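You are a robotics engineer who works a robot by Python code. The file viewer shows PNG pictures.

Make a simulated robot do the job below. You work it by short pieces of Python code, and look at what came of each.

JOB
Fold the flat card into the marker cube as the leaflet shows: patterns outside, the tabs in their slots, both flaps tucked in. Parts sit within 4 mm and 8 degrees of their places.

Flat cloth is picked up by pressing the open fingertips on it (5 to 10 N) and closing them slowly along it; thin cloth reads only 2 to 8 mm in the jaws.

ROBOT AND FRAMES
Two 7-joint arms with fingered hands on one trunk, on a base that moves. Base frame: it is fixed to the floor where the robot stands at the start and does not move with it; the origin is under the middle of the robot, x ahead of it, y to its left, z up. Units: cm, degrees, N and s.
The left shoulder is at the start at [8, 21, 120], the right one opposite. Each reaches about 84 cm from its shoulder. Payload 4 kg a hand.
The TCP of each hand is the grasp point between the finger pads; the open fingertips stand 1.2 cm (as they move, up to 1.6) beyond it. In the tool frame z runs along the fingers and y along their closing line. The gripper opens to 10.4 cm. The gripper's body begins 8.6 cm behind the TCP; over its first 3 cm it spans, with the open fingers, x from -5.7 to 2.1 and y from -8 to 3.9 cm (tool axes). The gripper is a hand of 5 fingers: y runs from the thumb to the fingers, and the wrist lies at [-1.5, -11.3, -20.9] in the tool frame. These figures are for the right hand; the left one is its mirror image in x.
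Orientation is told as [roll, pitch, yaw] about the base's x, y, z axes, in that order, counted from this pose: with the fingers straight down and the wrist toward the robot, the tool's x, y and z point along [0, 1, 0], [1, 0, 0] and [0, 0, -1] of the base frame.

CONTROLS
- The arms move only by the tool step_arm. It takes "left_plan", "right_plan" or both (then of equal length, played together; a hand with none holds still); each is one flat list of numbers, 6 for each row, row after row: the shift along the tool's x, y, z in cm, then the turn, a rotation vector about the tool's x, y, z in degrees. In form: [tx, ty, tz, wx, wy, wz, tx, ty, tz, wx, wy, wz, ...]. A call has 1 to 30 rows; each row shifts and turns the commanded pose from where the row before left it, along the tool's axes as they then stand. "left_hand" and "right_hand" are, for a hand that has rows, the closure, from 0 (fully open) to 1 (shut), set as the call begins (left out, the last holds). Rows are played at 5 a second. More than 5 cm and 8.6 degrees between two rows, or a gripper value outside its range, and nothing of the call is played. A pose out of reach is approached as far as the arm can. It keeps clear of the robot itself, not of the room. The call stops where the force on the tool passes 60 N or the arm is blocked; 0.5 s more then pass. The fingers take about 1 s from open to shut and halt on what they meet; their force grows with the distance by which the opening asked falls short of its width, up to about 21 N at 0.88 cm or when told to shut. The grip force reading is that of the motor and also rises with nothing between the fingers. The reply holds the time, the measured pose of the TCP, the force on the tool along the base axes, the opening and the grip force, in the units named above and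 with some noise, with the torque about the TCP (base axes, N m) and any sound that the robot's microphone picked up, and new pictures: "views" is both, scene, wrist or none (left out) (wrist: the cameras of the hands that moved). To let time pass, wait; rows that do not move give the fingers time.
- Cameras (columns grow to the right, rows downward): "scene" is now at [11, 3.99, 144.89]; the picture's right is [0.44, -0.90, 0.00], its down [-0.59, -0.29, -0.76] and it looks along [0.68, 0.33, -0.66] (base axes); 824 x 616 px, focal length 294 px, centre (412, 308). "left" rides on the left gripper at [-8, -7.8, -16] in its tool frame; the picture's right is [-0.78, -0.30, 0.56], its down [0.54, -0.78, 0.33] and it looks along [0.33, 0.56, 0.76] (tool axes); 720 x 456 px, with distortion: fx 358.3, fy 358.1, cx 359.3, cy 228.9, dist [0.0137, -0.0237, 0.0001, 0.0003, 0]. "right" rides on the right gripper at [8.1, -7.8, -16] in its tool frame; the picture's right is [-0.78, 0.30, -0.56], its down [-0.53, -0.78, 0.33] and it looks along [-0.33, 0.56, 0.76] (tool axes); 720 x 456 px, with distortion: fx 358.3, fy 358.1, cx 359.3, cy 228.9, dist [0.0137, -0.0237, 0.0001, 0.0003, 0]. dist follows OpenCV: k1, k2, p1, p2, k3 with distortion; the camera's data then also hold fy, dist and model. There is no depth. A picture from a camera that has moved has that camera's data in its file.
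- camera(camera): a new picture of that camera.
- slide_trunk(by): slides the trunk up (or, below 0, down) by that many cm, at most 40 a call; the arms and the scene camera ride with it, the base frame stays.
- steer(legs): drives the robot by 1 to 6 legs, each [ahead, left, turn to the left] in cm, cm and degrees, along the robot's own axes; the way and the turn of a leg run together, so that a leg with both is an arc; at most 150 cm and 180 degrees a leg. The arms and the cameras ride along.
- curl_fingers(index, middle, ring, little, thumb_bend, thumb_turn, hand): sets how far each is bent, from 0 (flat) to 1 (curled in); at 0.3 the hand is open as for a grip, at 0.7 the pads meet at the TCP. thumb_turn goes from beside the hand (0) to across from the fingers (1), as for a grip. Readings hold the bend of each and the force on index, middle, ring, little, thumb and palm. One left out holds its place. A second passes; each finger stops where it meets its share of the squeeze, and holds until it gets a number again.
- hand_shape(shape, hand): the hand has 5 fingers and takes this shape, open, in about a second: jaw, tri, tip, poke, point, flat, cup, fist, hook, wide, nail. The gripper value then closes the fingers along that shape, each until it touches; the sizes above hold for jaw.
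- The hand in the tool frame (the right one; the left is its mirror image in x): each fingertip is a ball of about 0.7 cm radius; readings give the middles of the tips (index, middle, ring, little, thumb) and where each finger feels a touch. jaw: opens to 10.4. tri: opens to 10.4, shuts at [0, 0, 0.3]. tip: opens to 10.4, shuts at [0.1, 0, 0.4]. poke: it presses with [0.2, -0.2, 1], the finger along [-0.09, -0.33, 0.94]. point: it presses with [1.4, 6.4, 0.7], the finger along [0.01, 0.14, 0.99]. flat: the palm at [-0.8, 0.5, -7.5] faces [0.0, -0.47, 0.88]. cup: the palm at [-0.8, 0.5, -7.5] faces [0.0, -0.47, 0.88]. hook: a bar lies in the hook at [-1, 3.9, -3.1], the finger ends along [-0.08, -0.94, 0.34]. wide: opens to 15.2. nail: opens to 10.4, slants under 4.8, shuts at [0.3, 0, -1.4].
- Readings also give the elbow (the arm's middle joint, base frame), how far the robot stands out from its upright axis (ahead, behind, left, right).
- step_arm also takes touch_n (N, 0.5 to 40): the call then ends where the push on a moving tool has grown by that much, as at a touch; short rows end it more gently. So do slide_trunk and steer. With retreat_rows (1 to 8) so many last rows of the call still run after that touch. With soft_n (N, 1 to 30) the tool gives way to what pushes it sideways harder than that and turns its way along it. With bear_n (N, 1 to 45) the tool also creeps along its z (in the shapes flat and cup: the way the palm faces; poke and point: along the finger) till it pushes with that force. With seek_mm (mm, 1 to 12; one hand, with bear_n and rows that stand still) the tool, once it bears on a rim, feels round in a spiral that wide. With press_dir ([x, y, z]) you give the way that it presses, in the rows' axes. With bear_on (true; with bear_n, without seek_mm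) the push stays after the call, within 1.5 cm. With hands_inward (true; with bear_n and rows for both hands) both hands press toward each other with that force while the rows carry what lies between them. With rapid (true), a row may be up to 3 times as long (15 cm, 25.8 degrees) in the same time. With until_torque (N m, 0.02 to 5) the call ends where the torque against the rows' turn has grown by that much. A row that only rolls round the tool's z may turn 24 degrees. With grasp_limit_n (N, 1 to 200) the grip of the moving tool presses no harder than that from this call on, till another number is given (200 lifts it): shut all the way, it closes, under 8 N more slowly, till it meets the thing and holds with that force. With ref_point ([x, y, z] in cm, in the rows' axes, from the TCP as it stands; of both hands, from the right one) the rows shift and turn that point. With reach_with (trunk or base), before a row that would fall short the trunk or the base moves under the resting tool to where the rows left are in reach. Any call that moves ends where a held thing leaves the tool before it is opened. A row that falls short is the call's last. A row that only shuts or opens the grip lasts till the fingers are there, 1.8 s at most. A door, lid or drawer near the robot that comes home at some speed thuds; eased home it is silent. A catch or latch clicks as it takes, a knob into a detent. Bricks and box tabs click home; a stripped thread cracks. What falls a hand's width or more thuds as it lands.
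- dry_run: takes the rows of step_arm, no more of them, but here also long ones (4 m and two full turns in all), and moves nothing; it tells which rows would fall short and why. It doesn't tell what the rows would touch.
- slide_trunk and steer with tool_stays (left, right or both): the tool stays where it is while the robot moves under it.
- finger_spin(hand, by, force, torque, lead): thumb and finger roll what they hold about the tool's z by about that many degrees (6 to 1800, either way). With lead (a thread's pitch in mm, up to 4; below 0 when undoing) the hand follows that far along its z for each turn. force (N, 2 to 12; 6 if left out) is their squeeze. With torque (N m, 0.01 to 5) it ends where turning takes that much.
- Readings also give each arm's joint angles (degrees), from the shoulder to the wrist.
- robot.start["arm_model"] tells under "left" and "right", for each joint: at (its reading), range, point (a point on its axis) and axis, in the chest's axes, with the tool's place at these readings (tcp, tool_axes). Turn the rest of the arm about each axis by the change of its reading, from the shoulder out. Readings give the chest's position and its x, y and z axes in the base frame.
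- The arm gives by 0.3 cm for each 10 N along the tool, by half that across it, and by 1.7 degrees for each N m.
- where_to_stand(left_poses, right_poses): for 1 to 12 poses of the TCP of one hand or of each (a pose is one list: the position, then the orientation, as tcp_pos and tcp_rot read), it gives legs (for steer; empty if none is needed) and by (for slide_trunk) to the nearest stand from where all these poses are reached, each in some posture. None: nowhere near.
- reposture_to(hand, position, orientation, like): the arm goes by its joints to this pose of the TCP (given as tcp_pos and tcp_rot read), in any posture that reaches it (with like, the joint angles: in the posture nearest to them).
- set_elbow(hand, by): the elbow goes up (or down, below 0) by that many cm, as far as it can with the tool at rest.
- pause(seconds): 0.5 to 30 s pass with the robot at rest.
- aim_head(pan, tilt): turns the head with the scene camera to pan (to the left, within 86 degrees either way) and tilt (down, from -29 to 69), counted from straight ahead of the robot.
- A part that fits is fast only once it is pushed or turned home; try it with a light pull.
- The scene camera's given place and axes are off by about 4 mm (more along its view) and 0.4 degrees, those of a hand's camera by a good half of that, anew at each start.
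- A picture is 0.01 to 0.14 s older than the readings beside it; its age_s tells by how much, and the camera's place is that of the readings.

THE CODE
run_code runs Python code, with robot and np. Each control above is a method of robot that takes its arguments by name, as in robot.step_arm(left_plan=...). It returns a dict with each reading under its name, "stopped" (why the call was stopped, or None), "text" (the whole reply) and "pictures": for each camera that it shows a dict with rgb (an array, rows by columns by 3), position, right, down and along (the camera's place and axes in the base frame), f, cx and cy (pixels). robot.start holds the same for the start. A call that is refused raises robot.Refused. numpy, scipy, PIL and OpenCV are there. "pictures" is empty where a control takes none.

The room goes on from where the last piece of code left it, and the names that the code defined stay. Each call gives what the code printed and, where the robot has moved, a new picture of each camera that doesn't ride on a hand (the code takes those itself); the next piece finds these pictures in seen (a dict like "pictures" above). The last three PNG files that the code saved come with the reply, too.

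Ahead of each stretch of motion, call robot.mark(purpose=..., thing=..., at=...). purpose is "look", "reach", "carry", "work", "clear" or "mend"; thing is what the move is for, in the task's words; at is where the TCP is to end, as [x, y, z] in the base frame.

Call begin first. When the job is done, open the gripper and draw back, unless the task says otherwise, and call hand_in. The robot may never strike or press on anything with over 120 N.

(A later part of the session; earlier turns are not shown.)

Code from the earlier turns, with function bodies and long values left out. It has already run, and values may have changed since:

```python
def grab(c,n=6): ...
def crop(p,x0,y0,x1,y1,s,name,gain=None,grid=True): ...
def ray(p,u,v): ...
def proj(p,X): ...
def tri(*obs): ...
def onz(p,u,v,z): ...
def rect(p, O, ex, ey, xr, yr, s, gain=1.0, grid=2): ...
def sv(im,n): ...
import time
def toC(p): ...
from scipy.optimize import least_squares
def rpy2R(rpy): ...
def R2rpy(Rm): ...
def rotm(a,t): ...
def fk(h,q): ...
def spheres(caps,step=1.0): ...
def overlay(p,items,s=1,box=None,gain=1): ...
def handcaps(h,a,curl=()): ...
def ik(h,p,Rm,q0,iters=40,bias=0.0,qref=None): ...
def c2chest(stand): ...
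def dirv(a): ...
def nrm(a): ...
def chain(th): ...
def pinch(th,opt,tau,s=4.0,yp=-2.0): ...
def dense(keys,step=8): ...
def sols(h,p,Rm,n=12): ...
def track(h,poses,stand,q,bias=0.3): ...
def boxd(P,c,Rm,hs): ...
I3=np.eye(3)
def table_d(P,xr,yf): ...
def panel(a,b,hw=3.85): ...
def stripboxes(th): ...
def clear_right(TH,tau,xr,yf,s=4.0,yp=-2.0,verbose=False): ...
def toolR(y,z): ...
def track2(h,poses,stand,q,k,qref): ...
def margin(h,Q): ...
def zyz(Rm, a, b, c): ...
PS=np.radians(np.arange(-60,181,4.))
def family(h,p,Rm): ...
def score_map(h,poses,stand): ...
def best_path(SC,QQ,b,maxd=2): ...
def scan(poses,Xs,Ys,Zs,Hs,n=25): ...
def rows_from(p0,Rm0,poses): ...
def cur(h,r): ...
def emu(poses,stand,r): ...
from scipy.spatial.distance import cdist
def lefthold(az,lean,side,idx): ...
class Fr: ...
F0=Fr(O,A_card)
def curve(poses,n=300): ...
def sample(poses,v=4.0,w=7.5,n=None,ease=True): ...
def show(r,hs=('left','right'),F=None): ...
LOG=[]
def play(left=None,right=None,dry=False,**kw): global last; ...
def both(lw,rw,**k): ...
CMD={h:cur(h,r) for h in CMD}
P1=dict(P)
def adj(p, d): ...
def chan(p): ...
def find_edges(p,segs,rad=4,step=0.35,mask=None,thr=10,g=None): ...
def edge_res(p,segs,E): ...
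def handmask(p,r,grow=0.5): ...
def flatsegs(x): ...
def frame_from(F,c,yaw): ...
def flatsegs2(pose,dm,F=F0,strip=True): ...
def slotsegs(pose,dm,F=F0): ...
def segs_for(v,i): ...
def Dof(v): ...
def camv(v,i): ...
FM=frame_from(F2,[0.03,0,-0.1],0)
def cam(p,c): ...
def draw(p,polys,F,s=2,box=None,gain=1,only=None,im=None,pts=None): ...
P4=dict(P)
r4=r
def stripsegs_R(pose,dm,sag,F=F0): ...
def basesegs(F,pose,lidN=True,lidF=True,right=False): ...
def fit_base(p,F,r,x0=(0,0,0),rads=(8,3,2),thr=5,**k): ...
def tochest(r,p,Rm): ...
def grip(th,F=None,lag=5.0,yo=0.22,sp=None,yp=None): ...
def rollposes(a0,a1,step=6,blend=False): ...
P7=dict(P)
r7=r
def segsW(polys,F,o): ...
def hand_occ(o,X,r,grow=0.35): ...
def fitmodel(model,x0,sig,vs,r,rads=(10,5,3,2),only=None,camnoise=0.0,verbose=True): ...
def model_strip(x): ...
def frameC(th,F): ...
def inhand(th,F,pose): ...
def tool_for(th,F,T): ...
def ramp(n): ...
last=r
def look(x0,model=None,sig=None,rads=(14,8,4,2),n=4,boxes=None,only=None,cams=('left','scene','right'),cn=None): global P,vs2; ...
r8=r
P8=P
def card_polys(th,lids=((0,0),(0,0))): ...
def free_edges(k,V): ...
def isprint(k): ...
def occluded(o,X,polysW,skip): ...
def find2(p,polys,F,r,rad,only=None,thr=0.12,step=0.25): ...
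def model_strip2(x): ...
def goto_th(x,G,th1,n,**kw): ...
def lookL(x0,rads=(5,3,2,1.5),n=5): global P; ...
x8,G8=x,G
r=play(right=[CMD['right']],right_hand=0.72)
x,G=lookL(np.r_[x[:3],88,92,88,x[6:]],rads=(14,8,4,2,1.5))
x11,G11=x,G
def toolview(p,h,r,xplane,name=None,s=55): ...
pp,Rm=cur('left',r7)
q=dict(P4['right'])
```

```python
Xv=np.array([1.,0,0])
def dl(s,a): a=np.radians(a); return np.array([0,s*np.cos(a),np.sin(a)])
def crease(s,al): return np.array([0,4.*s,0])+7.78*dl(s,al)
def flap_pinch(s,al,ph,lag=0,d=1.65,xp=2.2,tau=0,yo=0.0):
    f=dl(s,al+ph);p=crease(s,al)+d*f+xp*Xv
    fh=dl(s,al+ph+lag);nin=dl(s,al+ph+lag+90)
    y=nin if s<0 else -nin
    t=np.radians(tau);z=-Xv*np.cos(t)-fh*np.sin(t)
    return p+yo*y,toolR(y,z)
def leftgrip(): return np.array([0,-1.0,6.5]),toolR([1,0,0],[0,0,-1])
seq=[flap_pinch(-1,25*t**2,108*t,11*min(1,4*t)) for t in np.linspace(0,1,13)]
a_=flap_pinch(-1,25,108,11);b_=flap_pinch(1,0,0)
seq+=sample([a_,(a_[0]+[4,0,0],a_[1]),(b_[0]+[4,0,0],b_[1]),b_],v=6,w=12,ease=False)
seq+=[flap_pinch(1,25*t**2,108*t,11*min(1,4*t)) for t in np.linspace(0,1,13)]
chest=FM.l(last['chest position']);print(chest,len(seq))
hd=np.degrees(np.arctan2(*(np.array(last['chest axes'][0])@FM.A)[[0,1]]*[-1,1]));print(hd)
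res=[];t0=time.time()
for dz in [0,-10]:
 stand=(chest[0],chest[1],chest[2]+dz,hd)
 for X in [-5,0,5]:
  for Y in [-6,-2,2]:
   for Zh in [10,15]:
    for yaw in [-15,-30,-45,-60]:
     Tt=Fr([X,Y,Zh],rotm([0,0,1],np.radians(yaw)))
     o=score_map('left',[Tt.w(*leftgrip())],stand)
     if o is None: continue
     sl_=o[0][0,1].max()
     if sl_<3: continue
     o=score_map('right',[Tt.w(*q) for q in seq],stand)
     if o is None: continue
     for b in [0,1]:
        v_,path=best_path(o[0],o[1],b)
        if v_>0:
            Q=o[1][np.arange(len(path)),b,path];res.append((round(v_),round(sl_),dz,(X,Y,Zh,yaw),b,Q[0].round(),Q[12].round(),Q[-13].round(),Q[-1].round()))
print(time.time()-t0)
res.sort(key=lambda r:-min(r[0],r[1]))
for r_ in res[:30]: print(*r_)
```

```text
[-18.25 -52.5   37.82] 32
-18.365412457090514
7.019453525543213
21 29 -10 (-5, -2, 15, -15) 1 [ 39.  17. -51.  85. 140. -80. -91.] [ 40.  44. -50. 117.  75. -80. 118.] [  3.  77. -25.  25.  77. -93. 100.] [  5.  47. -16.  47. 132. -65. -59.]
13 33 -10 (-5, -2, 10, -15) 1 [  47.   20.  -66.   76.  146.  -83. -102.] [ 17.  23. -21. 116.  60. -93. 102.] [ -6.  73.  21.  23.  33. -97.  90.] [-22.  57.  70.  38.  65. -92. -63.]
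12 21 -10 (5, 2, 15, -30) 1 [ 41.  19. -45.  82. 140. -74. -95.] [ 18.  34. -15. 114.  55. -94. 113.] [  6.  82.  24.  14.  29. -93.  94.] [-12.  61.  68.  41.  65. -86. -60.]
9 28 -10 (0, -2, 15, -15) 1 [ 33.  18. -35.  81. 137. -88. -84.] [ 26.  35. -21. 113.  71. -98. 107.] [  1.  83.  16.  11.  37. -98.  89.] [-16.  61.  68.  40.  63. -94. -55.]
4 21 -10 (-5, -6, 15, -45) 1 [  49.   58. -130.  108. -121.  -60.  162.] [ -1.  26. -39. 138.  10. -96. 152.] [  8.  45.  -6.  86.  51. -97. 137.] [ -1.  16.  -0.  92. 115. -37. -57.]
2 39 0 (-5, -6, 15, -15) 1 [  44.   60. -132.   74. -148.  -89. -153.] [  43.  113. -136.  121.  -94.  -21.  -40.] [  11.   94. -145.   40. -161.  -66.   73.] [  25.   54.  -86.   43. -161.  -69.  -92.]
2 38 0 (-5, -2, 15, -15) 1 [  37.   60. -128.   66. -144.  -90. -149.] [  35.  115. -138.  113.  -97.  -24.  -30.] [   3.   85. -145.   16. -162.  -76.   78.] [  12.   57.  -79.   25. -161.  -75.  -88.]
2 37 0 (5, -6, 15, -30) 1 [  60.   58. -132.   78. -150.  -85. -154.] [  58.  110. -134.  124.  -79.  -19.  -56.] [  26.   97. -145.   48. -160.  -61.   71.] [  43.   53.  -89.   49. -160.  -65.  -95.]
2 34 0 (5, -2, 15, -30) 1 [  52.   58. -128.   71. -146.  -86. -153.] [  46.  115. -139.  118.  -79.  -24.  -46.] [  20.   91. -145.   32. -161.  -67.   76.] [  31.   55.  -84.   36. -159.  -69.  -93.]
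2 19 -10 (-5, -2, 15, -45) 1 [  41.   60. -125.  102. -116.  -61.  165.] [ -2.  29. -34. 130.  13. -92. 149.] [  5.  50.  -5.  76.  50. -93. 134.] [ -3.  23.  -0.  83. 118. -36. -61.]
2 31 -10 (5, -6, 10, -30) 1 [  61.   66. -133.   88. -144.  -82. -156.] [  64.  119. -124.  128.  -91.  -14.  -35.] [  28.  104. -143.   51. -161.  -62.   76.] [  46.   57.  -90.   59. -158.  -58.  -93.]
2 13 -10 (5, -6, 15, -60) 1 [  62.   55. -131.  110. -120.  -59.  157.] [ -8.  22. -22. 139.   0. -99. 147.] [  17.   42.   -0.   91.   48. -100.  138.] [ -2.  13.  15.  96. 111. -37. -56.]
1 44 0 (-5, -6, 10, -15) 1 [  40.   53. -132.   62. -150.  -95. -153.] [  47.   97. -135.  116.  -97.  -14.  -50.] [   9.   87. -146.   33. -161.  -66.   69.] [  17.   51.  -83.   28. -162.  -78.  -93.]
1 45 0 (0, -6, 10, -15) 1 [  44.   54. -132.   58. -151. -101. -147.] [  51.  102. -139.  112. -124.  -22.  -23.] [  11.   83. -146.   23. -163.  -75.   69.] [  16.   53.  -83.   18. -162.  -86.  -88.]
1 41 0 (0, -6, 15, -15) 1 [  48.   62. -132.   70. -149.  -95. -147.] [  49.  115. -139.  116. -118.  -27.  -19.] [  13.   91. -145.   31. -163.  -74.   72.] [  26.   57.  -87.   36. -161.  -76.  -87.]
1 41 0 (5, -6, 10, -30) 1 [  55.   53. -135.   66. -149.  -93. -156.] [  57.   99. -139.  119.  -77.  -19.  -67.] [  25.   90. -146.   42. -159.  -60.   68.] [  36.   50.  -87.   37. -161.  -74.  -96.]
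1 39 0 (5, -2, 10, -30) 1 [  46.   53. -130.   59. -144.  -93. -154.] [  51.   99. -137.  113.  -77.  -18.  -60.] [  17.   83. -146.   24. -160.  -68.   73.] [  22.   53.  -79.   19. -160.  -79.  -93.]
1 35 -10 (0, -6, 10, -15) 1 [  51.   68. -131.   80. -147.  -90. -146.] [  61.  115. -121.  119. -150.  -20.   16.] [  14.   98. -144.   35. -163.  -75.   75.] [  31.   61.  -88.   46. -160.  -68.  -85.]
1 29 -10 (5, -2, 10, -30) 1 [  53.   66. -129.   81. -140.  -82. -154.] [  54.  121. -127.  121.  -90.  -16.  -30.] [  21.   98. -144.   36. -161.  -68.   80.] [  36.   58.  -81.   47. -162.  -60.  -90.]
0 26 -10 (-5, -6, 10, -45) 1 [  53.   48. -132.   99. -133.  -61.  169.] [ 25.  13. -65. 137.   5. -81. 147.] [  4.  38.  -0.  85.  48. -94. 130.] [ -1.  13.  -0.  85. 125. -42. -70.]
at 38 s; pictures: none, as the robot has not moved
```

```python
G=G11
def thin(ps,n):
    idx=np.unique(np.round(np.linspace(0,len(ps)-1,n)).astype(int));return [ps[i] for i in idx]
p0,R0_=G.l(*CMD['right'])
for X,Y,Zh,yaw in [(0,-2,12,-30),(0,-2,12,-45),(0,-2,12,-60),(3,-4,12,-45),(3,-4,12,-60),(0,-4,16,-45)]:
    Tt=Fr(G.w([X,Y,Zh]),G.A@rotm([0,0,1],np.radians(yaw)))
    s0=flap_pinch(-1,0,0)
    ps=[G.w(p0+[0,-6,2],R0_),G.w(p0+[5,-12,8],rotm([0,1,0],np.radians(50))@R0_),Tt.w(s0[0]+[6,0,0],s0[1])]+[Tt.w(*q) for q in thin(seq,24)]
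    d=robot.dry_run(right_plan=rows_from(*CMD['right'],ps).ravel().tolist());print((X,Y,Zh,yaw),'R',d['text'].split('\n')[0][:250])
    lg=leftgrip();ps=[G.w(G.l(CMD['left'][0])+[0,0,10],G.l(*CMD['left'])[1]),G.w(lg[0]+[0,0,4],lg[1]),G.w(*lg),Tt.w(*lg)]
    d=robot.dry_run(left_plan=rows_from(*CMD['left'],ps).ravel().tolist());print('    L',d['text'].split('\n')[0][:250])
# right camera calibration on the views where the card's shape is known
x7=np.array([0.09,-0.14,-0.52,59.84,95.82,26.25])
obs=[(P4['right'],card_polys([0,0,0]),frame_from(FM,[-0.04,0,0],0),r4,['C','B','lidF']),(P7['right'],*model_strip(x7),r7,['C','B']),(P8['right'],*model_strip2(x8),r8,['C','B','A','mkA'])]
d=np.array([-0.3,-0.1,0,0,0,0.])
for rad in [8,4,2.5,2]:
    Es=[find2(adj(p,d),pl,F,r,rad,only) for p,pl,F,r,only in obs]
    rs=lambda d:[edge_res(adj(p,d),segsW(pl,F,p['position'])[0],E) for (p,pl,F,r,only),E in zip(obs,Es)]
    d=least_squares(lambda d:np.concatenate([e/2 for e in rs(d)]+[d/np.r_[[.25]*3,[.25]*3]*1.5]),d,loss='soft_l1').x
print(d,[(len(e),np.median(np.abs(e)).round(2)) for e in rs(d)])
for i,(p,pl,F,r,only) in enumerate(obs): sv(draw(adj(p,d),pl,F,3,(170,190,560,456),1.3,only=only,pts=F.l(np.array(r['right_fingertips'])@cur('right',r)[1].T+cur('right',r)[0])),'abc'[i]+'.png')
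dR=d
```

```text
(0, -2, 12, -30) R right hand would fall short: row 3, 4, 5, 6, 7, 8, 9, 10, 11, 12, 13, 14, 15, 16, 17, 18, 19, 20, 21, 22, 23, 24, 25, 26, 27 (row 3: joint 3, 7 at its end (1 is at the shoulder); short by 1.2 cm and 24.0 degrees; another posture of the arm reaches th
    L every row is in reach
(0, -2, 12, -45) R right hand would fall short: row 3, 4, 5, 6, 7, 8, 9, 10, 11, 12, 13, 14, 15, 16, 17, 18, 19, 20, 21, 22, 23, 24, 25, 26, 27 (row 3: joint 3, 7 at its end (1 is at the shoulder); short by 0.3 cm and 5.0 degrees; another posture of the arm reaches the
    L every row is in reach
(0, -2, 12, -60) R right hand would fall short: row 7, 8, 9, 10, 11, 12, 13, 14, 15, 16, 17, 18, 19, 20, 21 (row 7: joint 7 at its end (1 is at the shoulder); short by 0.3 cm and 10.0 degrees; another posture of the arm reaches the last pose; with reach_with the robot 
    L every row is in reach
(3, -4, 12, -45) R right hand would fall short: row 3, 4, 5, 6, 7, 8, 9, 10, 11, 12, 13, 14, 15, 16, 17, 18, 19, 20, 21, 22, 23, 24, 25, 26, 27 (row 3: joint 3, 7 at its end (1 is at the shoulder); short by 0.9 cm and 10.0 degrees; another posture of the arm reaches th
    L every row is in reach
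(3, -4, 12, -60) R right hand would fall short: row 6, 7, 8, 9, 10, 11, 12, 13, 14, 15, 16, 17, 18, 19, 20, 21, 22, 23, 24, 25, 26, 27 (row 6: joint 7 at its end (1 is at the shoulder); short by 0.1 cm and 6.0 degrees; another posture of the arm reaches the last pose; 
    L every row is in reach
(0, -4, 16, -45) R right hand would fall short: row 3, 6, 7, 8, 9, 10, 11, 12, 13, 14, 15, 16, 17, 18, 19, 20, 21, 22, 23, 24, 25, 26, 27 (row 3: joint 3, 7 at its end (1 is at the shoulder); short by 0.3 cm and 3.0 degrees; another posture of the arm reaches the last 
    L every row is in reach
[-0.27 -0.17 -0.3   0.03  0.15 -0.4 ] [(91, np.float64(0.24)), (47, np.float64(1.13)), (55, np.float64(1.03))]
at 38 s; pictures: scene, a.png, b.png, c.png
```

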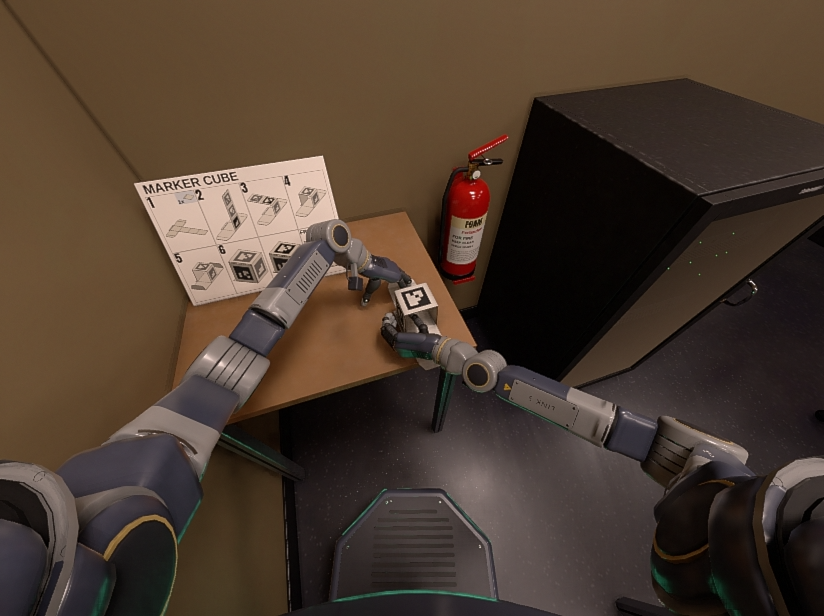

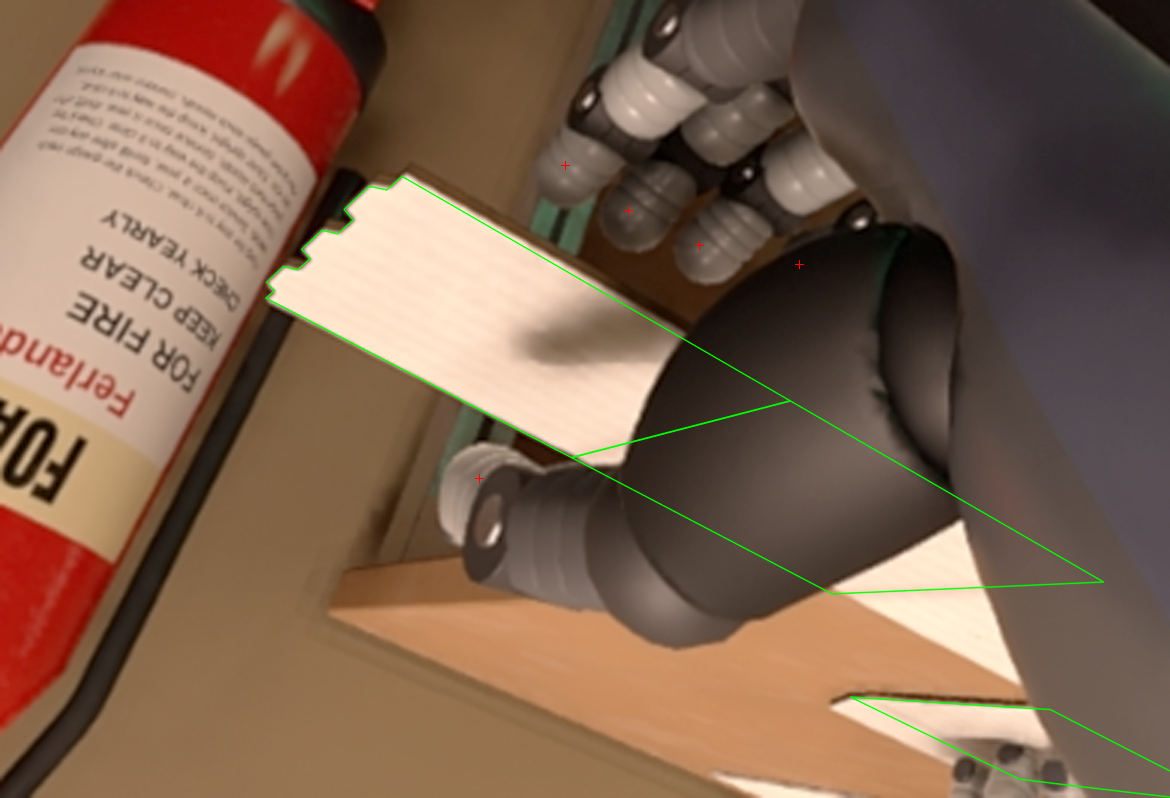

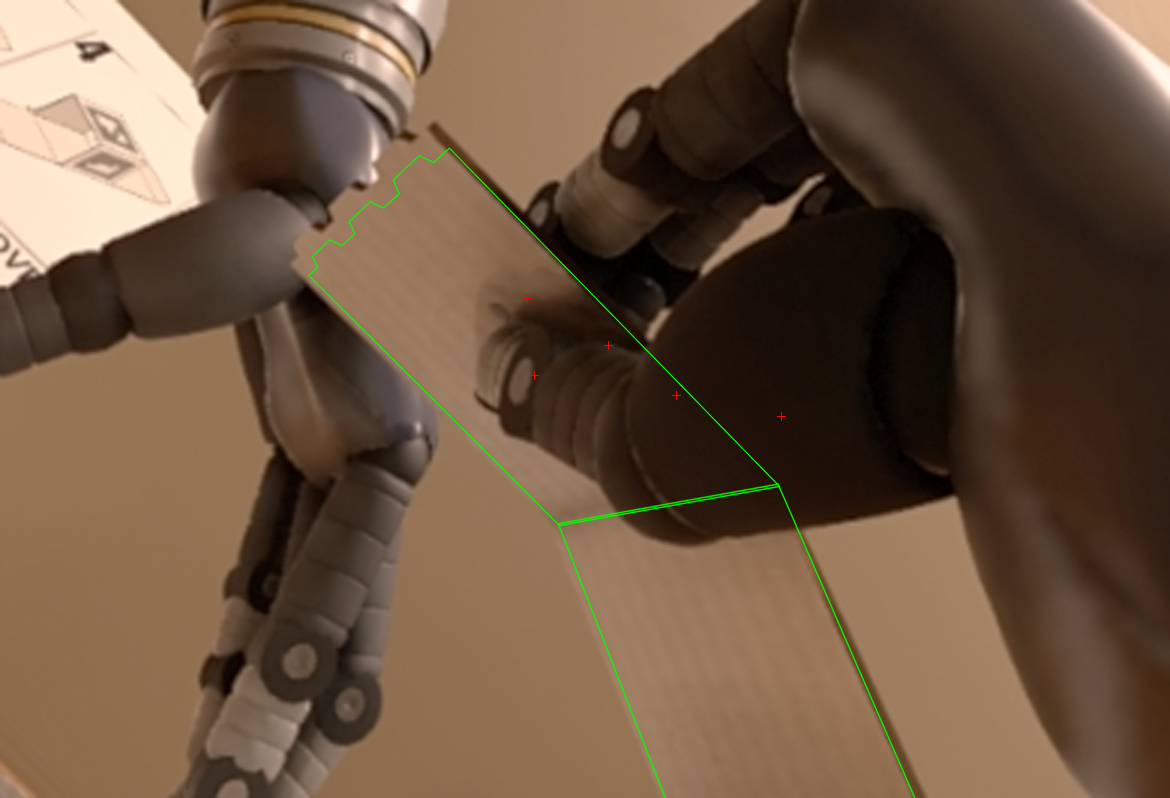

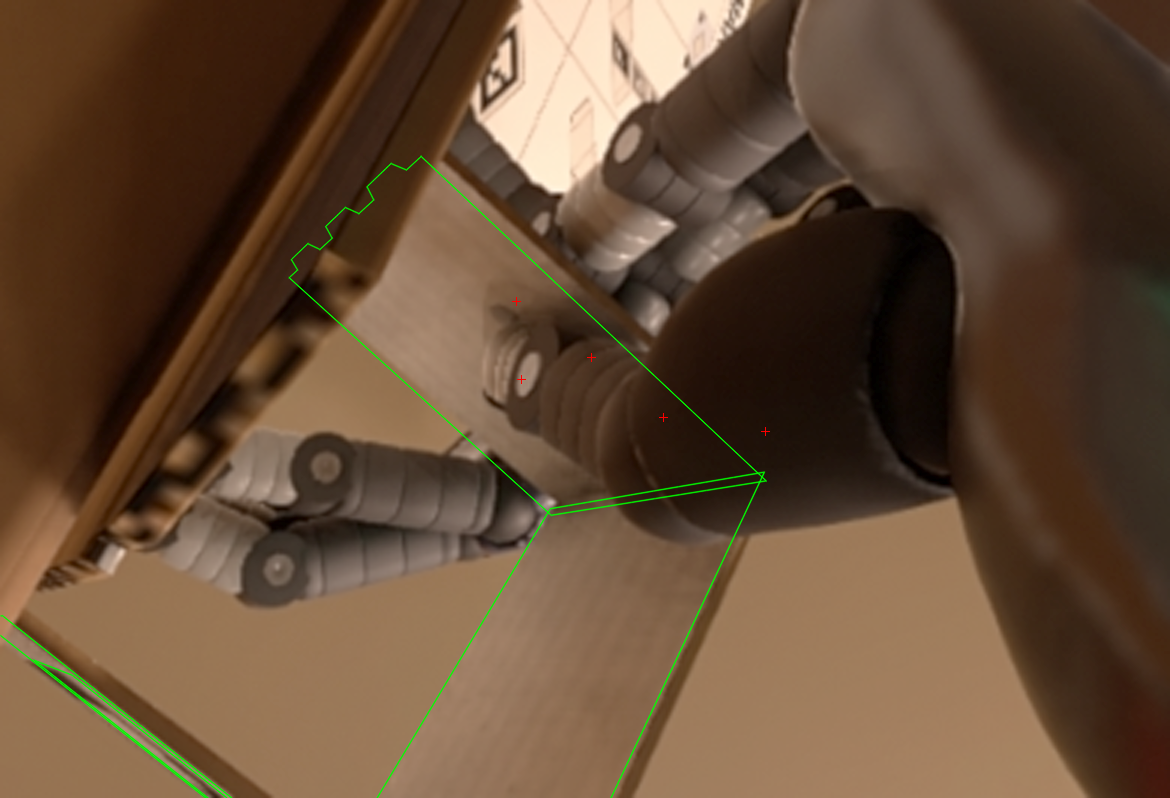

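```python
def handcaps(h,a,curl=()):
    caps=[]
    op=np.array([[0.6,5.85,0.3],[-1.1,5.9,0.35],[-2.8,6,0],[-4.3,5.7,-1.9]]); sh=np.array([[0.62,0.7,0.45],[-1.1,0.7,0.4],[-2.7,0.8,0],[-4.3,1,-1.2]])
    mcp=np.array([[1.0,3.0,-8.3],[-0.9,3.3,-8.2],[-2.9,2.7,-8.4],[-4.8,1.9,-8.7]]);bb=[0.35,1.3,0.6,0.4]
    for i in range(4):
        tip=op[i]*(1-a)+sh[i]*a
        d=tip-mcp[i]; n=np.array([0,d[2],-d[1]]);n/=np.linalg.norm(n)
        b=bb[i]+0.9*a
        p1=mcp[i]+0.5*d+b*n; p2=mcp[i]+0.8*d+0.65*b*n
        caps+= [(mcp[i],p1,1.0),(p1,p2,0.88),(p2,tip,0.72)]
    tt=np.array([0,-5.87,0.22])*(1-a)+np.array([0,-0.8,0.32])*a
    ip=np.array([0,-5.25+3.0*a**1.4,-2.0+0.3*a]);tm=np.array([0.1,-4.1+0.3*a,-5.3+0.5*a]);tb=np.array([0.2,-2.6,-9.3])
    caps+=[(tb,tm*0.6+tb*0.4,1.55),(tb,tm,1.1),(tm,ip,0.95),(ip,tt,0.75)]
    for x in [0.5,-1.7,-4]:
        caps.append((np.array([x,1.9,-8.4]),np.array([x*0.6-0.6,-4.6,-11.9]),1.8))
    caps.append((np.array([-1.5,-6.2,-14.2]),np.array([-1.5,-8.5,-17.2]),3.2))
    caps.append((np.array([-1.5,-11.3,-20.9]),np.array([-1.5,-11.3,-20.9]),5.6))
    caps.append((np.array([8.5,-8.4,-16.9]),np.array([8.5,-8.4,-16.9]),2.1))
    caps.append((np.array([8.5,-8.4,-16.9]),np.array([1,-8,-17.]),0.9))
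    if h=='left':
        M=np.array([-1,1,1]);caps=[(p*M,q*M,r) for p,q,r in caps]
    return caps
Yv=np.array([0,1.,0]);LL=7.78
def creaseW(al): return np.array([4.,0,0])+LL*dirv(al)
def flapW(al,ph,lag=0,tau=28,d=1.4,yp=-2.4):
    a=al+ph+lag;t=np.radians(tau);Rm=toolR(-nrm(a),Yv*np.cos(t)-dirv(a)*np.sin(t))
    return creaseW(al)+d*dirv(al+ph)+yp*Yv-Rm@np.array([0,-0.3,0.3]),Rm
def tips(c): 
    g=10.35*(1-c) if c<0.72 else 2.74*(1-c)/0.28
    return np.array([0.6,g/2+0.82,0.45]),np.array([0.02,-g/2-0.85,0.32])
def cornerpts(al,ph,dF=1.6,dL=1.8,rr=0.8):
    C=creaseW(al);return C+dF*dirv(al+ph)-rr*nrm(al+ph),C-dL*dirv(al)-rr*nrm(al)
def twotip(Fp,Lp,ti,tt,tau,yp=-1.0):
    # tool pose that puts the thumb tip tt on Lp and the index tip ti along the line to Fp (profile plane)
    e=(Fp-Lp)/np.linalg.norm(Fp-Lp);inw=np.cross(e,Yv);inw*=np.sign(inw@(np.array([0,0,4.])-Lp)) if False else 1
    t=np.radians(tau);z=Yv*np.cos(t)+inw*np.sin(t);Rm=toolR(e,z)
    w=Rm@(ti-tt);ang=np.arctan2(w[2],w[0])-np.arctan2(e[2],e[0]);Rm=rotm([0,1,0],ang)@Rm
    return Lp+yp*Yv-Rm@tt,Rm
def Wof(T,s): return Fr(T.O,T.A@rotm([0,0,1],np.radians(90*s)))
def lidboxes(al,ph):
    C=creaseW(al);return [panel(np.array([4.,0,0]),C,3.95),panel(C,C+2.76*dirv(al+ph),3.8)]
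CLs,RLs=spheres(handcaps('left',0.2),0.6)
def check(T,s,items,lg):
    W=Wof(T,s);pl,Rl=W.l(*T.w(*lg));WL=CLs@Rl.T+pl;out=[]
    for (p,Rm),c,al,ph in items:
        C,Rr=spheres(handcaps('right',c),0.6);Pw=C@Rm.T+p;far=C[:,2]<-1.0
        dh=(cdist(Pw,WL)-Rr[:,None]-RLs[None]).min()
        dt=(table_d(FM.l(Pw@W.A.T+W.O),11.2,-12.3)-Rr).min()
        dc=(boxd(Pw,np.array([0,0,4.]),I3,np.array([3.9,4.1,4.1]))-Rr).min()
        bs=lidboxes(al,ph);out.append([dh,dt,dc,(boxd(Pw,*bs[0])-Rr)[far].min(),(boxd(Pw,*bs[1])-Rr)[far].min()])
    return np.array(out)
fl=[(flapW(0,108*t,14*min(1,4*t)),1.0,0,108*t) for t in np.linspace(0,1,9)]
ct=0.74;ti,tt=tips(ct);print(np.linalg.norm(np.subtract(*cornerpts(70,103))),np.linalg.norm(ti-tt))
def tuckseq(tau): return [(twotip(*cornerpts(al,ph),ti,tt,tau),ct,al,ph) for al,ph in [(0,90),(20,90),(40,90),(58,103),(68,103),(75,103)]]
lg=(np.array([0,-1.0,6.5]),toolR([1,0,0],[0,0,-1]))
def Tpose(X,Y,Zh,yaw): return Fr(G.w([X,Y,Zh]),G.A@rotm([0,0,1],np.radians(yaw)))
for s,T in [(-1,Tpose(0,-2,10,70)),(1,Tpose(0,-4,10,-65))]:
    print('end',s,'flap: hands, table, tube, lid, flap');print(check(T,s,fl,lg).T.round(1))
    for tau in [30,45,60]: print(' tuck',tau);print(check(T,s,tuckseq(tau),lg).T.round(1))
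print(tuckseq(45)[-1][0])
```

```text
3.3723571028245454 4.255996250190154
end -1 flap: hands, table, tube, lid, flap
[[10.4 10.7  8.6  5.1  3.   3.9  3.8  5.   5.6]
 [ 4.9  6.   6.7  7.   7.4  7.7  8.   8.5  9. ]
 [ 5.8  6.5  7.4  6.9  5.9  4.9  4.1  3.5  3.1]
 [ 1.4  1.6  1.6  1.6  1.5  1.4  1.1  0.6  0. ]
 [ 0.8  0.8  0.9  0.9  0.9  0.9  0.9  0.9  0.9]]
 tuck 30
[[10.6  9.4  7.8  4.6  2.9  1.7]
 [ 1.9  4.3  7.2 10.9 12.6 13.9]
 [ 5.2  5.3  4.5  2.1  0.8  0.2]
 [ 1.1  1.1  1.1  1.1  1.1  1.1]
 [ 1.4  1.4  1.4  1.6  1.6  1.6]]
 tuck 45
[[10.6  9.4  7.7  4.9  3.2  2.1]
 [-0.3  2.4  6.4 11.4 13.5 14.6]
 [ 5.4  5.3  4.5  2.1  0.8  0.2]
 [ 1.3  1.3  1.3  1.3  1.3  1.3]
 [ 1.6  1.6  1.6  1.7  1.7  1.7]]
 tuck 60
[[10.6  9.4  7.7  4.8  3.5  2.3]
 [-1.7  2.1  6.8 12.5 14.2 14.8]
 [ 5.4  5.3  4.5  2.1  0.8  0.2]
 [ 1.5  1.5  1.5  1.5  1.5  1.5]
 [ 1.8  1.8  1.8  1.9  1.9  1.9]]
end 1 flap: hands, table, tube, lid, flap
[[10.   9.9  8.3  7.2  6.3  5.6  5.3  5.1  5.1]
 [ 6.3  7.1  7.4  7.6  7.9  8.3  8.8  9.3  9.9]
 [ 5.8  6.5  7.4  6.9  5.9  4.9  4.1  3.5  3.1]
 [ 1.4  1.6  1.6  1.6  1.5  1.4  1.1  0.6  0. ]
 [ 0.8  0.8  0.9  0.9  0.9  0.9  0.9  0.9  0.9]]
 tuck 30
[[10.2  8.3  5.9  2.5  0.8 -0.5]
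 [ 1.8  4.7  8.1 10.5 11.3 11.9]
 [ 5.2  5.3  4.5  2.1  0.8  0.2]
 [ 1.1  1.1  1.1  1.1  1.1  1.1]
 [ 1.4  1.4  1.4  1.6  1.6  1.6]]
 tuck 45
[[10.2  8.3  5.8  2.8  1.2  0.1]
 [ 1.   5.7  9.5 12.8 14.1 14.6]
 [ 5.4  5.3  4.5  2.1  0.8  0.2]
 [ 1.3  1.3  1.3  1.3  1.3  1.3]
 [ 1.6  1.6  1.6  1.7  1.7  1.7]]
 tuck 60
[[10.2  8.3  5.8  3.   1.5  0.4]
 [ 0.9  5.9  9.7 13.2 14.2 14.8]
 [ 5.4  5.3  4.5  2.1  0.8  0.2]
 [ 1.5  1.5  1.5  1.5  1.5  1.5]
 [ 1.8  1.8  1.8  1.9  1.9  1.9]]
(array([ 5.57, -1.21,  7.57]), array([[-0.63, -0.45, -0.63],
       [-0.71,  0.  ,  0.71],
       [-0.32,  0.89, -0.32]]))
at 38 s; pictures: none, as the robot has not moved
```

```python
lg=(np.array([0,-1.6,6.5]),toolR([1,0,0],[0,0,-1]))
DL=3.0;ct=0.70;ti,tt=tips(ct);print(np.linalg.norm(np.subtract(*cornerpts(70,103,dL=DL))),np.linalg.norm((ti-tt)))
def tuckseq(tau,yp=0): return [(twotip(*cornerpts(al,ph,dL=DL),ti,tt,tau,yp),ct,al,ph) for al,ph in [(0,90),(20,90),(40,90),(58,103),(68,103),(75,103)]]
for s,T in [(-1,Tpose(0,-2,10,70)),(1,Tpose(0,-4,10,-65))]:
    for tau in [25,45]: print(s,' tuck',tau,check(T,s,tuckseq(tau),lg).min(0).round(1))
def short(d): 
    t=d['text'].split('\n')[0];return t[:170]
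for X,Y,Zh in [(0,-4,10),(0,-8,10),(-5,-6,10),(4,-6,10),(0,-4,13)]:
  for yaw in [-75,-90,-105]:
    ps=[G.w(G.l(CMD['left'][0])+[0,0,10],G.l(*CMD['left'])[1]),G.w(lg[0]+[0,0,4],lg[1]),G.w(*lg),Tpose(0,-2,10,70).w(*lg),Tpose(0,-2,10,0).w(*lg),Tpose(X,Y,Zh,yaw).w(*lg)]
    d=robot.dry_run(left_plan=rows_from(*CMD['left'],ps).ravel().tolist());print((X,Y,Zh,yaw),'L',short(d))
p0,R0_=G.l(*CMD['right'])
out_=[G.w(p0+[0,-6,2],R0_),G.w(p0+[6,-12,9],rotm([0,1,0],np.radians(80))@R0_),G.w(p0+[12,-12,10],rotm([0,1,0],np.radians(190))@R0_)]
for yaw in [60,75,90]:
    W=Wof(Tpose(0,-2,10,yaw),-1)
    ps=out_+[W.w(*q[0]) for q in fl]+[W.w(*q[0]) for q in tuckseq(40)]
    d=robot.dry_run(right_plan=rows_from(*CMD['right'],ps).ravel().tolist());print('N',yaw,short(d))
for yaw in [-60,-75,-90]:
  for tau in [25,45]:
    W=Wof(Tpose(0,-4,10,yaw),1)
    ps=out_+[W.w(*q[0]) for q in fl]+[W.w(*q[0]) for q in tuckseq(tau)]
    d=robot.dry_run(right_plan=rows_from(*CMD['right'],ps).ravel().tolist());print('F',yaw,tau,short(d))
```

```text
4.259080992970006 4.811852553850752
-1  tuck 25 [1.9 1.  0.  0.8 0.9]
-1  tuck 45 [ 2.6 -2.2  0.   1.3  1.1]
1  tuck 25 [ 0.8 -1.   0.   0.8  0.9]
1  tuck 45 [ 1.7 -2.4  0.   1.3  1.1]
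(0, -4, 10, -75) L every row is in reach
(0, -4, 10, -90) L every row is in reach
(0, -4, 10, -105) L left hand would fall short: row 6 (row 6: joint 6 at its end (1 is at the shoulder); short by 0.1 cm and 7.0 degrees; no clear posture reaches the last pose from here; it
(0, -8, 10, -75) L every row is in reach
(0, -8, 10, -90) L every row is in reach
(0, -8, 10, -105) L every row is in reach
(-5, -6, 10, -75) L every row is in reach
(-5, -6, 10, -90) L every row is in reach
(-5, -6, 10, -105) L every row is in reach
(4, -6, 10, -75) L every row is in reach
(4, -6, 10, -90) L every row is in reach
(4, -6, 10, -105) L left hand would fall short: row 6 (row 6: joint 6 at its end (1 is at the shoulder); short by 0.4 cm and 13.0 degrees; no clear posture reaches the last pose from here; i
(0, -4, 13, -75) L every row is in reach
(0, -4, 13, -90) L every row is in reach
(0, -4, 13, -105) L left hand would fall short: row 6 (row 6: joint 5, 6 at its end (1 is at the shoulder); short by 0.2 cm and 8.0 degrees; no clear posture reaches the last pose from here;
N 60 right hand would fall short: row 3, 4, 5, 6, 7, 13, 14, 15, 16 (row 3: joint 7 at its end (1 is at the shoulder); short by 2.2 cm and 39.0 degrees; another posture of the
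N 75 right hand would fall short: row 3, 4, 5, 6, 7, 13, 14, 15, 16, 17 (row 3: joint 7 at its end (1 is at the shoulder); short by 2.2 cm and 39.0 degrees; another posture of
N 90 right hand would fall short: row 3, 4, 5, 6, 13, 14, 15, 16, 17, 18 (row 3: joint 7 at its end (1 is at the shoulder); short by 2.2 cm and 39.0 degrees; another posture o
F -60 25 right hand would fall short: row 3, 4, 13, 14, 15, 16, 17, 18 (row 3: joint 7 at its end (1 is at the shoulder); short by 2.2 cm and 39.0 degrees; another posture of the 
F -60 45 right hand would fall short: row 3, 4, 13, 14, 15, 16, 17, 18 (row 3: joint 7 at its end (1 is at the shoulder); short by 2.2 cm and 39.0 degrees; the last pose is in rea
F -75 25 right hand would fall short: row 3, 4, 5, 13, 14, 15, 16, 17, 18 (row 3: joint 7 at its end (1 is at the shoulder); short by 2.2 cm and 39.0 degrees; another posture of t
F -75 45 right hand would fall short: row 3, 4, 5, 13, 14, 15, 16, 17, 18 (row 3: joint 7 at its end (1 is at the shoulder); short by 2.2 cm and 39.0 degrees; another posture of t
F -90 25 right hand would fall short: row 3, 4, 5, 6, 13, 14, 15, 16, 17, 18 (row 3: joint 7 at its end (1 is at the shoulder); short by 2.2 cm and 39.0 degrees; another posture o
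F -90 45 right hand would fall short: row 3, 4, 5, 6, 13, 14, 15, 16, 17, 18 (row 3: joint 7 at its end (1 is at the shoulder); short by 2.2 cm and 39.0 degrees; another posture o
at 38 s; pictures: scene
```

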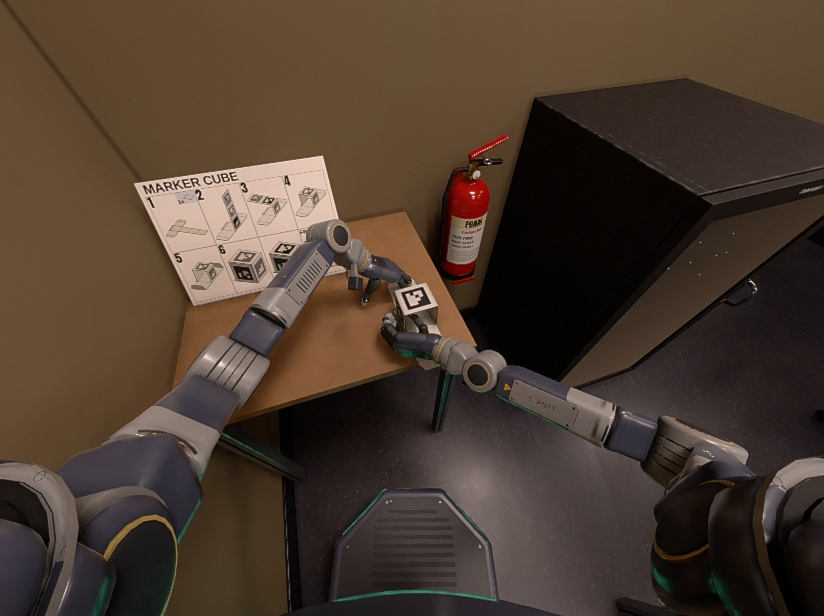

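```python
stand=(chest[0],chest[1],chest[2],hd)
def densify(ps,w=12):
    out=[ps[0]]
    for a_,b_ in zip(ps[:-1],ps[1:]): out+=sample([a_,b_],v=6,w=w,ease=False)
    return out
def margins(h,psW,b):
    ps=[FM.l(*q) for q in psW];o=score_map(h,ps,stand)
    if o is None: return 'out of reach'
    v_,path=best_path(o[0],o[1],b);Q=o[1][np.arange(len(path)),b,path]
    return round(v_),np.degrees(PS[path[[0,len(path)//2,-1]]]).round(),Q[0].round(),Q[-1].round()
for s,yaws in [(-1,[60,75,90]),(1,[-75,-90])]:
  for yaw in yaws:
    for X,Y,Zh in [(0,-4,11),(4,-6,11)]:
        W=Wof(Tpose(X,Y,Zh,yaw),s)
        print(s,yaw,(X,Y,Zh))
        for tau in [20,28]:
            print('   flap',tau,*margins('right',[W.w(*flapW(0,108*t,14*min(1,4*t),tau)) for t in np.linspace(0,1,12)],0))
        for tau in [25,40]:
            ps=[q[0] for q in tuckseq(tau)]+[twotip(*cornerpts(90,103,dL=DL),ti,tt,tau,0)]
            print('   tuck',tau,*margins('right',[W.w(*q) for q in densify(ps)],0))
```

```text
-1 60 (0, -4, 11)
   flap 20 -10 [40.  0. -4.] [  85.   35. -122.  125.  174.   62.   45.] [-65.   9.  20.  84.  81.  97. -40.]
   flap 28 -12 [ 56. 104. 132.] [  83.   47. -121.  125. -176.   52.   46.] [ -18.   87. -142.   84. -114.  125.   33.]
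   tuck 25 16 [16. 36. 32.] [  6.  12. -55.  57.  67.  99.  17.] [  89.   25. -123.  105.   40.   22.  -49.]
   tuck 40 9 [20. 40. 36.] [ -3.  17. -43.  42.  57. 106.  35.] [  87.   28. -111.  105.  -20.   16.   25.]
-1 60 (4, -6, 11)
   flap 20 -14 [68. 20.  4.] [  83.   57. -125.  126.  178.   54.   63.] [ 10.   4. -56.  91.  87.  97. -41.]
   flap 28 -8 [ 72. 104. 136.] [  88.   60. -124.  125. -172.   43.   50.] [ -13.   89. -147.   91. -114.  122.   38.]
   tuck 25 17 [24. 52. 52.] [ 41.  13. -90.  63.  70.  98.  19.] [  87.   39. -124.  106.   52.   30.  -50.]
   tuck 40 15 [16. 56. 52.] [ 12.  12. -47.  47.  50. 100.  39.] [  89.   40. -114.  105.    3.   21.   10.]
-1 75 (0, -4, 11)
   flap 20 -5 [ 84. 124. 140.] [  71.   68. -119.  118. -167.   37.   58.] [ -13.   86. -152.   93. -135.  120.   39.]
   flap 28 -3 [ 92. 136. 140.] [  72.   74. -120.  115. -157.   25.   48.] [ -14.   90. -150.   94. -128.  116.   33.]
   tuck 25 26 [32. 44. 40.] [ 36.  18. -89.  60.  70.  89.  27.] [  81.   30. -107.   98.   -6.   27.    9.]
   tuck 40 20 [24. 20. 16.] [  9.  17. -51.  42.  50.  95.  49.] [ 64.  14. -66.  94. -65.  50.  67.]
-1 75 (4, -6, 11)
   flap 20 -7 [ 96. 128. 140.] [  76.   77. -123.  117. -168.   27.   63.] [  -5.   85. -154.   98. -142.  122.   41.]
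   flap 28 -4 [100. 132. 136.] [  78.   80. -122.  114. -150.   16.   42.] [  -4.   88. -149.  100. -137.  119.   33.]
   tuck 25 28 [36. 60. 68.] [  55.   19. -103.   64.   69.   86.   31.] [  79.   49. -116.   98.   31.   36.  -14.]
   tuck 40 22 [24. 24. 20.] [ 27.  15. -60.  46.  46.  91.  54.] [ 74.  17. -71.  93. -61.  56.  67.]
-1 90 (0, -4, 11)
   flap 20 -4 [112. 136. 136.] [  60.   89. -125.  105. -164.    8.   67.] [   2.   84. -151.   98. -167.  116.   28.]
   flap 28 0 [ 88. 132. 132.] [  70.   72. -110.  100.  -89.   24.  -27.] [   2.   87. -147.   99. -161.  114.   21.]
   tuck 25 36 [44. 40. 32.] [ 42.  24. -96.  59.  67.  79.  41.] [ 65.  26. -79.  86. -38.  48.  43.]
   tuck 40 26 [32. 12.  8.] [ 15.  22. -56.  38.  45.  89.  64.] [ 26.  21. -20.  79. -70.  74.  71.]
-1 90 (4, -6, 11)
   flap 20 -10 [ 84. 132. 140.] [  78.   69. -109.  103. -101.   26.  -18.] [  10.   85. -155.  101. -173.  116.   31.]
   flap 28 -4 [ 88. 136. 136.] [  76.   72. -109.   98.  -75.   28.  -45.] [   9.   88. -151.  104. -166.  113.   24.]
   tuck 25 37 [48. 64. 76.] [  56.   26. -104.   62.   65.   77.   45.] [  69.   55. -109.   86.   16.   49.   11.]
   tuck 40 29 [28. 12.  8.] [ 26.  19. -55.  41.  36.  85.  70.] [ 32.  21. -19.  78. -69.  81.  73.]
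1 -75 (0, -4, 11)
   flap 20 -1000 [-44. -52. -60.] [ -31.   42.   72.   88. -166.  103.  -87.] [-90.  43. 117.  97. -87.  26. 100.]
   flap 28 -10 [ 96. 132. 148.] [  58.   78. -109.   81.  -47.   35.  -71.] [   4.   92. -157.  100. -173.  101.   27.]
   tuck 25 43 [52. 36. 28.] [ 40.  29. -92.  54.  58.  71.  58.] [ 43.  30. -53.  71. -44.  69.  53.]
   tuck 40 23 [36. 20.  8.] [ 10.  28. -51.  28.  36.  87.  82.] [ 18.  34. -13.  61. -68.  90.  70.]
1 -75 (4, -6, 11)
   flap 20 -1000 [-52. -60. -60.] [ -24.   48.   78.   86. -174.  109.  -97.] [-83.  43. 121. 100. -98.  35. 112.]
   flap 28 -16 [ 96. 128. 152.] [  63.   78. -108.   79.  -43.   41.  -78.] [  11.   93. -161.  103. -180.  100.   29.]
   tuck 25 41 [56. 44. 32.] [ 50.  30. -98.  56.  56.  70.  63.] [ 51.  32. -57.  70. -41.  74.  54.]
   tuck 40 21 [40. 36. 16.] [ 22.  28. -58.  31.  35.  86.  86.] [ 30.  36. -25.  59. -60.  93.  69.]
1 -90 (0, -4, 11)
   flap 20 -4 [112. 136. 136.] [  60.   89. -125.  105. -164.    8.   67.] [   2.   84. -151.   98. -167.  116.   28.]
   flap 28 0 [ 88. 132. 132.] [  70.   72. -110.  100.  -89.   24.  -27.] [   2.   87. -147.   99. -161.  114.   21.]
   tuck 25 36 [44. 40. 32.] [ 42.  24. -96.  59.  67.  79.  41.] [ 65.  26. -79.  86. -38.  48.  43.]
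   tuck 40 26 [32. 12.  8.] [ 15.  22. -56.  38.  45.  89.  64.] [ 26.  21. -20.  79. -70.  74.  71.]
1 -90 (4, -6, 11)
   flap 20 -10 [ 84. 132. 140.] [  78.   69. -109.  103. -101.   26.  -18.] [  10.   85. -155.  101. -173.  116.   31.]
   flap 28 -4 [ 88. 136. 136.] [  76.   72. -109.   98.  -75.   28.  -45.] [   9.   88. -151.  104. -166.  113.   24.]
   tuck 25 37 [48. 64. 76.] [  56.   26. -104.   62.   65.   77.   45.] [  69.   55. -109.   86.   16.   49.   11.]
   tuck 40 29 [28. 12.  8.] [ 26.  19. -55.  41.  36.  85.  70.] [ 32.  21. -19.  78. -69.  81.  73.]
at 38 s; pictures: none, as the robot has not moved
```

```python
def Wpose(X,Y,Zh,beta,tilt): return Fr(G.w([X,Y,Zh]),G.A@rotm([0,0,1],np.radians(beta))@rotm([0,-1,0],np.radians(tilt)))
def Tof(W,s): return Fr(W.O,W.A@rotm([0,0,1],np.radians(-90*s)))
out=[]
for dz in [0,8]:
  stand=(chest[0],chest[1],chest[2]+dz,hd)
  for tilt in [20,35]:
   for beta in [-20,0,20]:
    for X,Y,Zh in [(0,-2,11),(0,2,11),(5,-2,11)]:
        W=Wpose(X,Y,Zh,beta,tilt)
        mf=margins('right',[W.w(*flapW(0,108*t,14*min(1,4*t),25)) for t in np.linspace(0,1,12)],0)
        ps=[q[0] for q in tuckseq(30)]+[twotip(*cornerpts(90,103,dL=DL),ti,tt,30,0)]
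        mt=margins('right',[W.w(*q) for q in densify(ps)],0)
        ml=[margins('left',[Tof(W,s).w(*lg)],1) for s in (-1,1)]
        g=lambda m:m[0] if not isinstance(m,str) else -99
        print(dz,tilt,beta,(X,Y,Zh),'flap',g(mf),'tuck',g(mt),'left N,F',g(ml[0]),g(ml[1]), mf[2] if g(mf)>10 else '',mt[3] if g(mt)>10 else '')
```

```text
0 20 -20 (0, -2, 11) flap -10 tuck 31 left N,F 46 2  [  53.   70. -115.  106.  100.   27.  -77.]
0 20 -20 (0, 2, 11) flap -7 tuck 33 left N,F 48 -99  [  45.   73. -113.   98.  100.   28.  -71.]
0 20 -20 (5, -2, 11) flap -9 tuck 31 left N,F 45 -99  [ 65.  22. -74. 102. -88.  32.  74.]
0 20 0 (0, -2, 11) flap -7 tuck 40 left N,F 36 20  [ 49.  29. -61.  91. -70.  50.  64.]
0 20 0 (0, 2, 11) flap -3 tuck 40 left N,F 39 12  [ 30.  29. -40.  83. -76.  54.  63.]
0 20 0 (5, -2, 11) flap -8 tuck 41 left N,F 36 17  [ 46.  29. -49.  86. -71.  60.  63.]
0 20 20 (0, -2, 11) flap -21 tuck 35 left N,F 27 34  [ 29.  38. -38.  70. -65.  78.  58.]
0 20 20 (0, 2, 11) flap -18 tuck 19 left N,F 29 30  [ 11.  41. -12.  59. -78.  85.  57.]
0 20 20 (5, -2, 11) flap -1000 tuck 27 left N,F 27 35  [ 28.  41. -30.  63. -67.  87.  57.]
0 35 -20 (0, -2, 11) flap 1 tuck 29 left N,F 47 3  [  42.   86. -118.  109.  134.   32. -102.]
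0 35 -20 (0, 2, 11) flap -1 tuck 31 left N,F 56 -99  [  37.   86. -116.  101.  133.   28.  -99.]
0 35 -20 (5, -2, 11) flap -4 tuck 31 left N,F 54 -99  [  48.   21.  -60.  107. -118.   41.   92.]
0 35 0 (0, -2, 11) flap -12 tuck 46 left N,F 40 26  [ 43.  31. -59.  98. -91.  50.  74.]
0 35 0 (0, 2, 11) flap -8 tuck 46 left N,F 47 20  [ 30.  33. -45.  89. -92.  52.  72.]
0 35 0 (5, -2, 11) flap -11 tuck 45 left N,F 46 26  [ 43.  31. -49.  93. -87.  60.  69.]
0 35 20 (0, -2, 11) flap -24 tuck 38 left N,F 29 42  [ 29.  38. -39.  80. -77.  76.  59.]
0 35 20 (0, 2, 11) flap -24 tuck 25 left N,F 34 38  [ 13.  40. -18.  70. -87.  82.  57.]
0 35 20 (5, -2, 11) flap -37 tuck 31 left N,F 29 44  [ 32.  41. -37.  74. -75.  83.  56.]
8 20 -20 (0, -2, 11) flap -8 tuck 21 left N,F 53 -99  [ 76.  15. -94.  94. -71.  26.  46.]
8 20 -20 (0, 2, 11) flap -5 tuck 16 left N,F 56 -99  [ 37.  12. -52.  87. -79.  30.  49.]
8 20 -20 (5, -2, 11) flap -9 tuck 24 left N,F 53 -99  [ 74.  18. -86.  91. -67.  33.  46.]
8 20 0 (0, -2, 11) flap -7 tuck 23 left N,F 43 25  [ 33.  16. -37.  80. -77.  62.  50.]
8 20 0 (0, 2, 11) flap -6 tuck -99 left N,F 46 17  
8 20 0 (5, -2, 11) flap -10 tuck 17 left N,F 43 22  [ 19.  19. -11.  75. -83.  74.  50.]
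8 20 20 (0, -2, 11) flap -1000 tuck -99 left N,F 33 39  
8 20 20 (0, 2, 11) flap -48 tuck -99 left N,F 37 34  
8 20 20 (5, -2, 11) flap -1000 tuck -99 left N,F 35 39  
8 35 -20 (0, -2, 11) flap 4 tuck 28 left N,F 51 -2  [  46.   66. -119.  100.  115.   25. -103.]
8 35 -20 (0, 2, 11) flap 2 tuck 30 left N,F 60 -99  [  38.   69. -116.   92.  114.   25.  -95.]
8 35 -20 (5, -2, 11) flap -4 tuck 32 left N,F 58 -99  [  66.   23.  -85.   98. -100.   27.   71.]
8 35 0 (0, -2, 11) flap -11 tuck 32 left N,F 44 24  [ 47.  23. -62.  89. -86.  50.  56.]
8 35 0 (0, 2, 11) flap -9 tuck 22 left N,F 51 17  [ 18.  22. -29.  80. -93.  57.  54.]
8 35 0 (5, -2, 11) flap -13 tuck 30 left N,F 52 25  [ 39.  21. -42.  85. -88.  64.  53.]
8 35 20 (0, -2, 11) flap -25 tuck -99 left N,F 32 46  
8 35 20 (0, 2, 11) flap -25 tuck -99 left N,F 37 40  
8 35 20 (5, -2, 11) flap -1000 tuck -99 left N,F 31 47
at 38 s; pictures: none, as the robot has not moved
```

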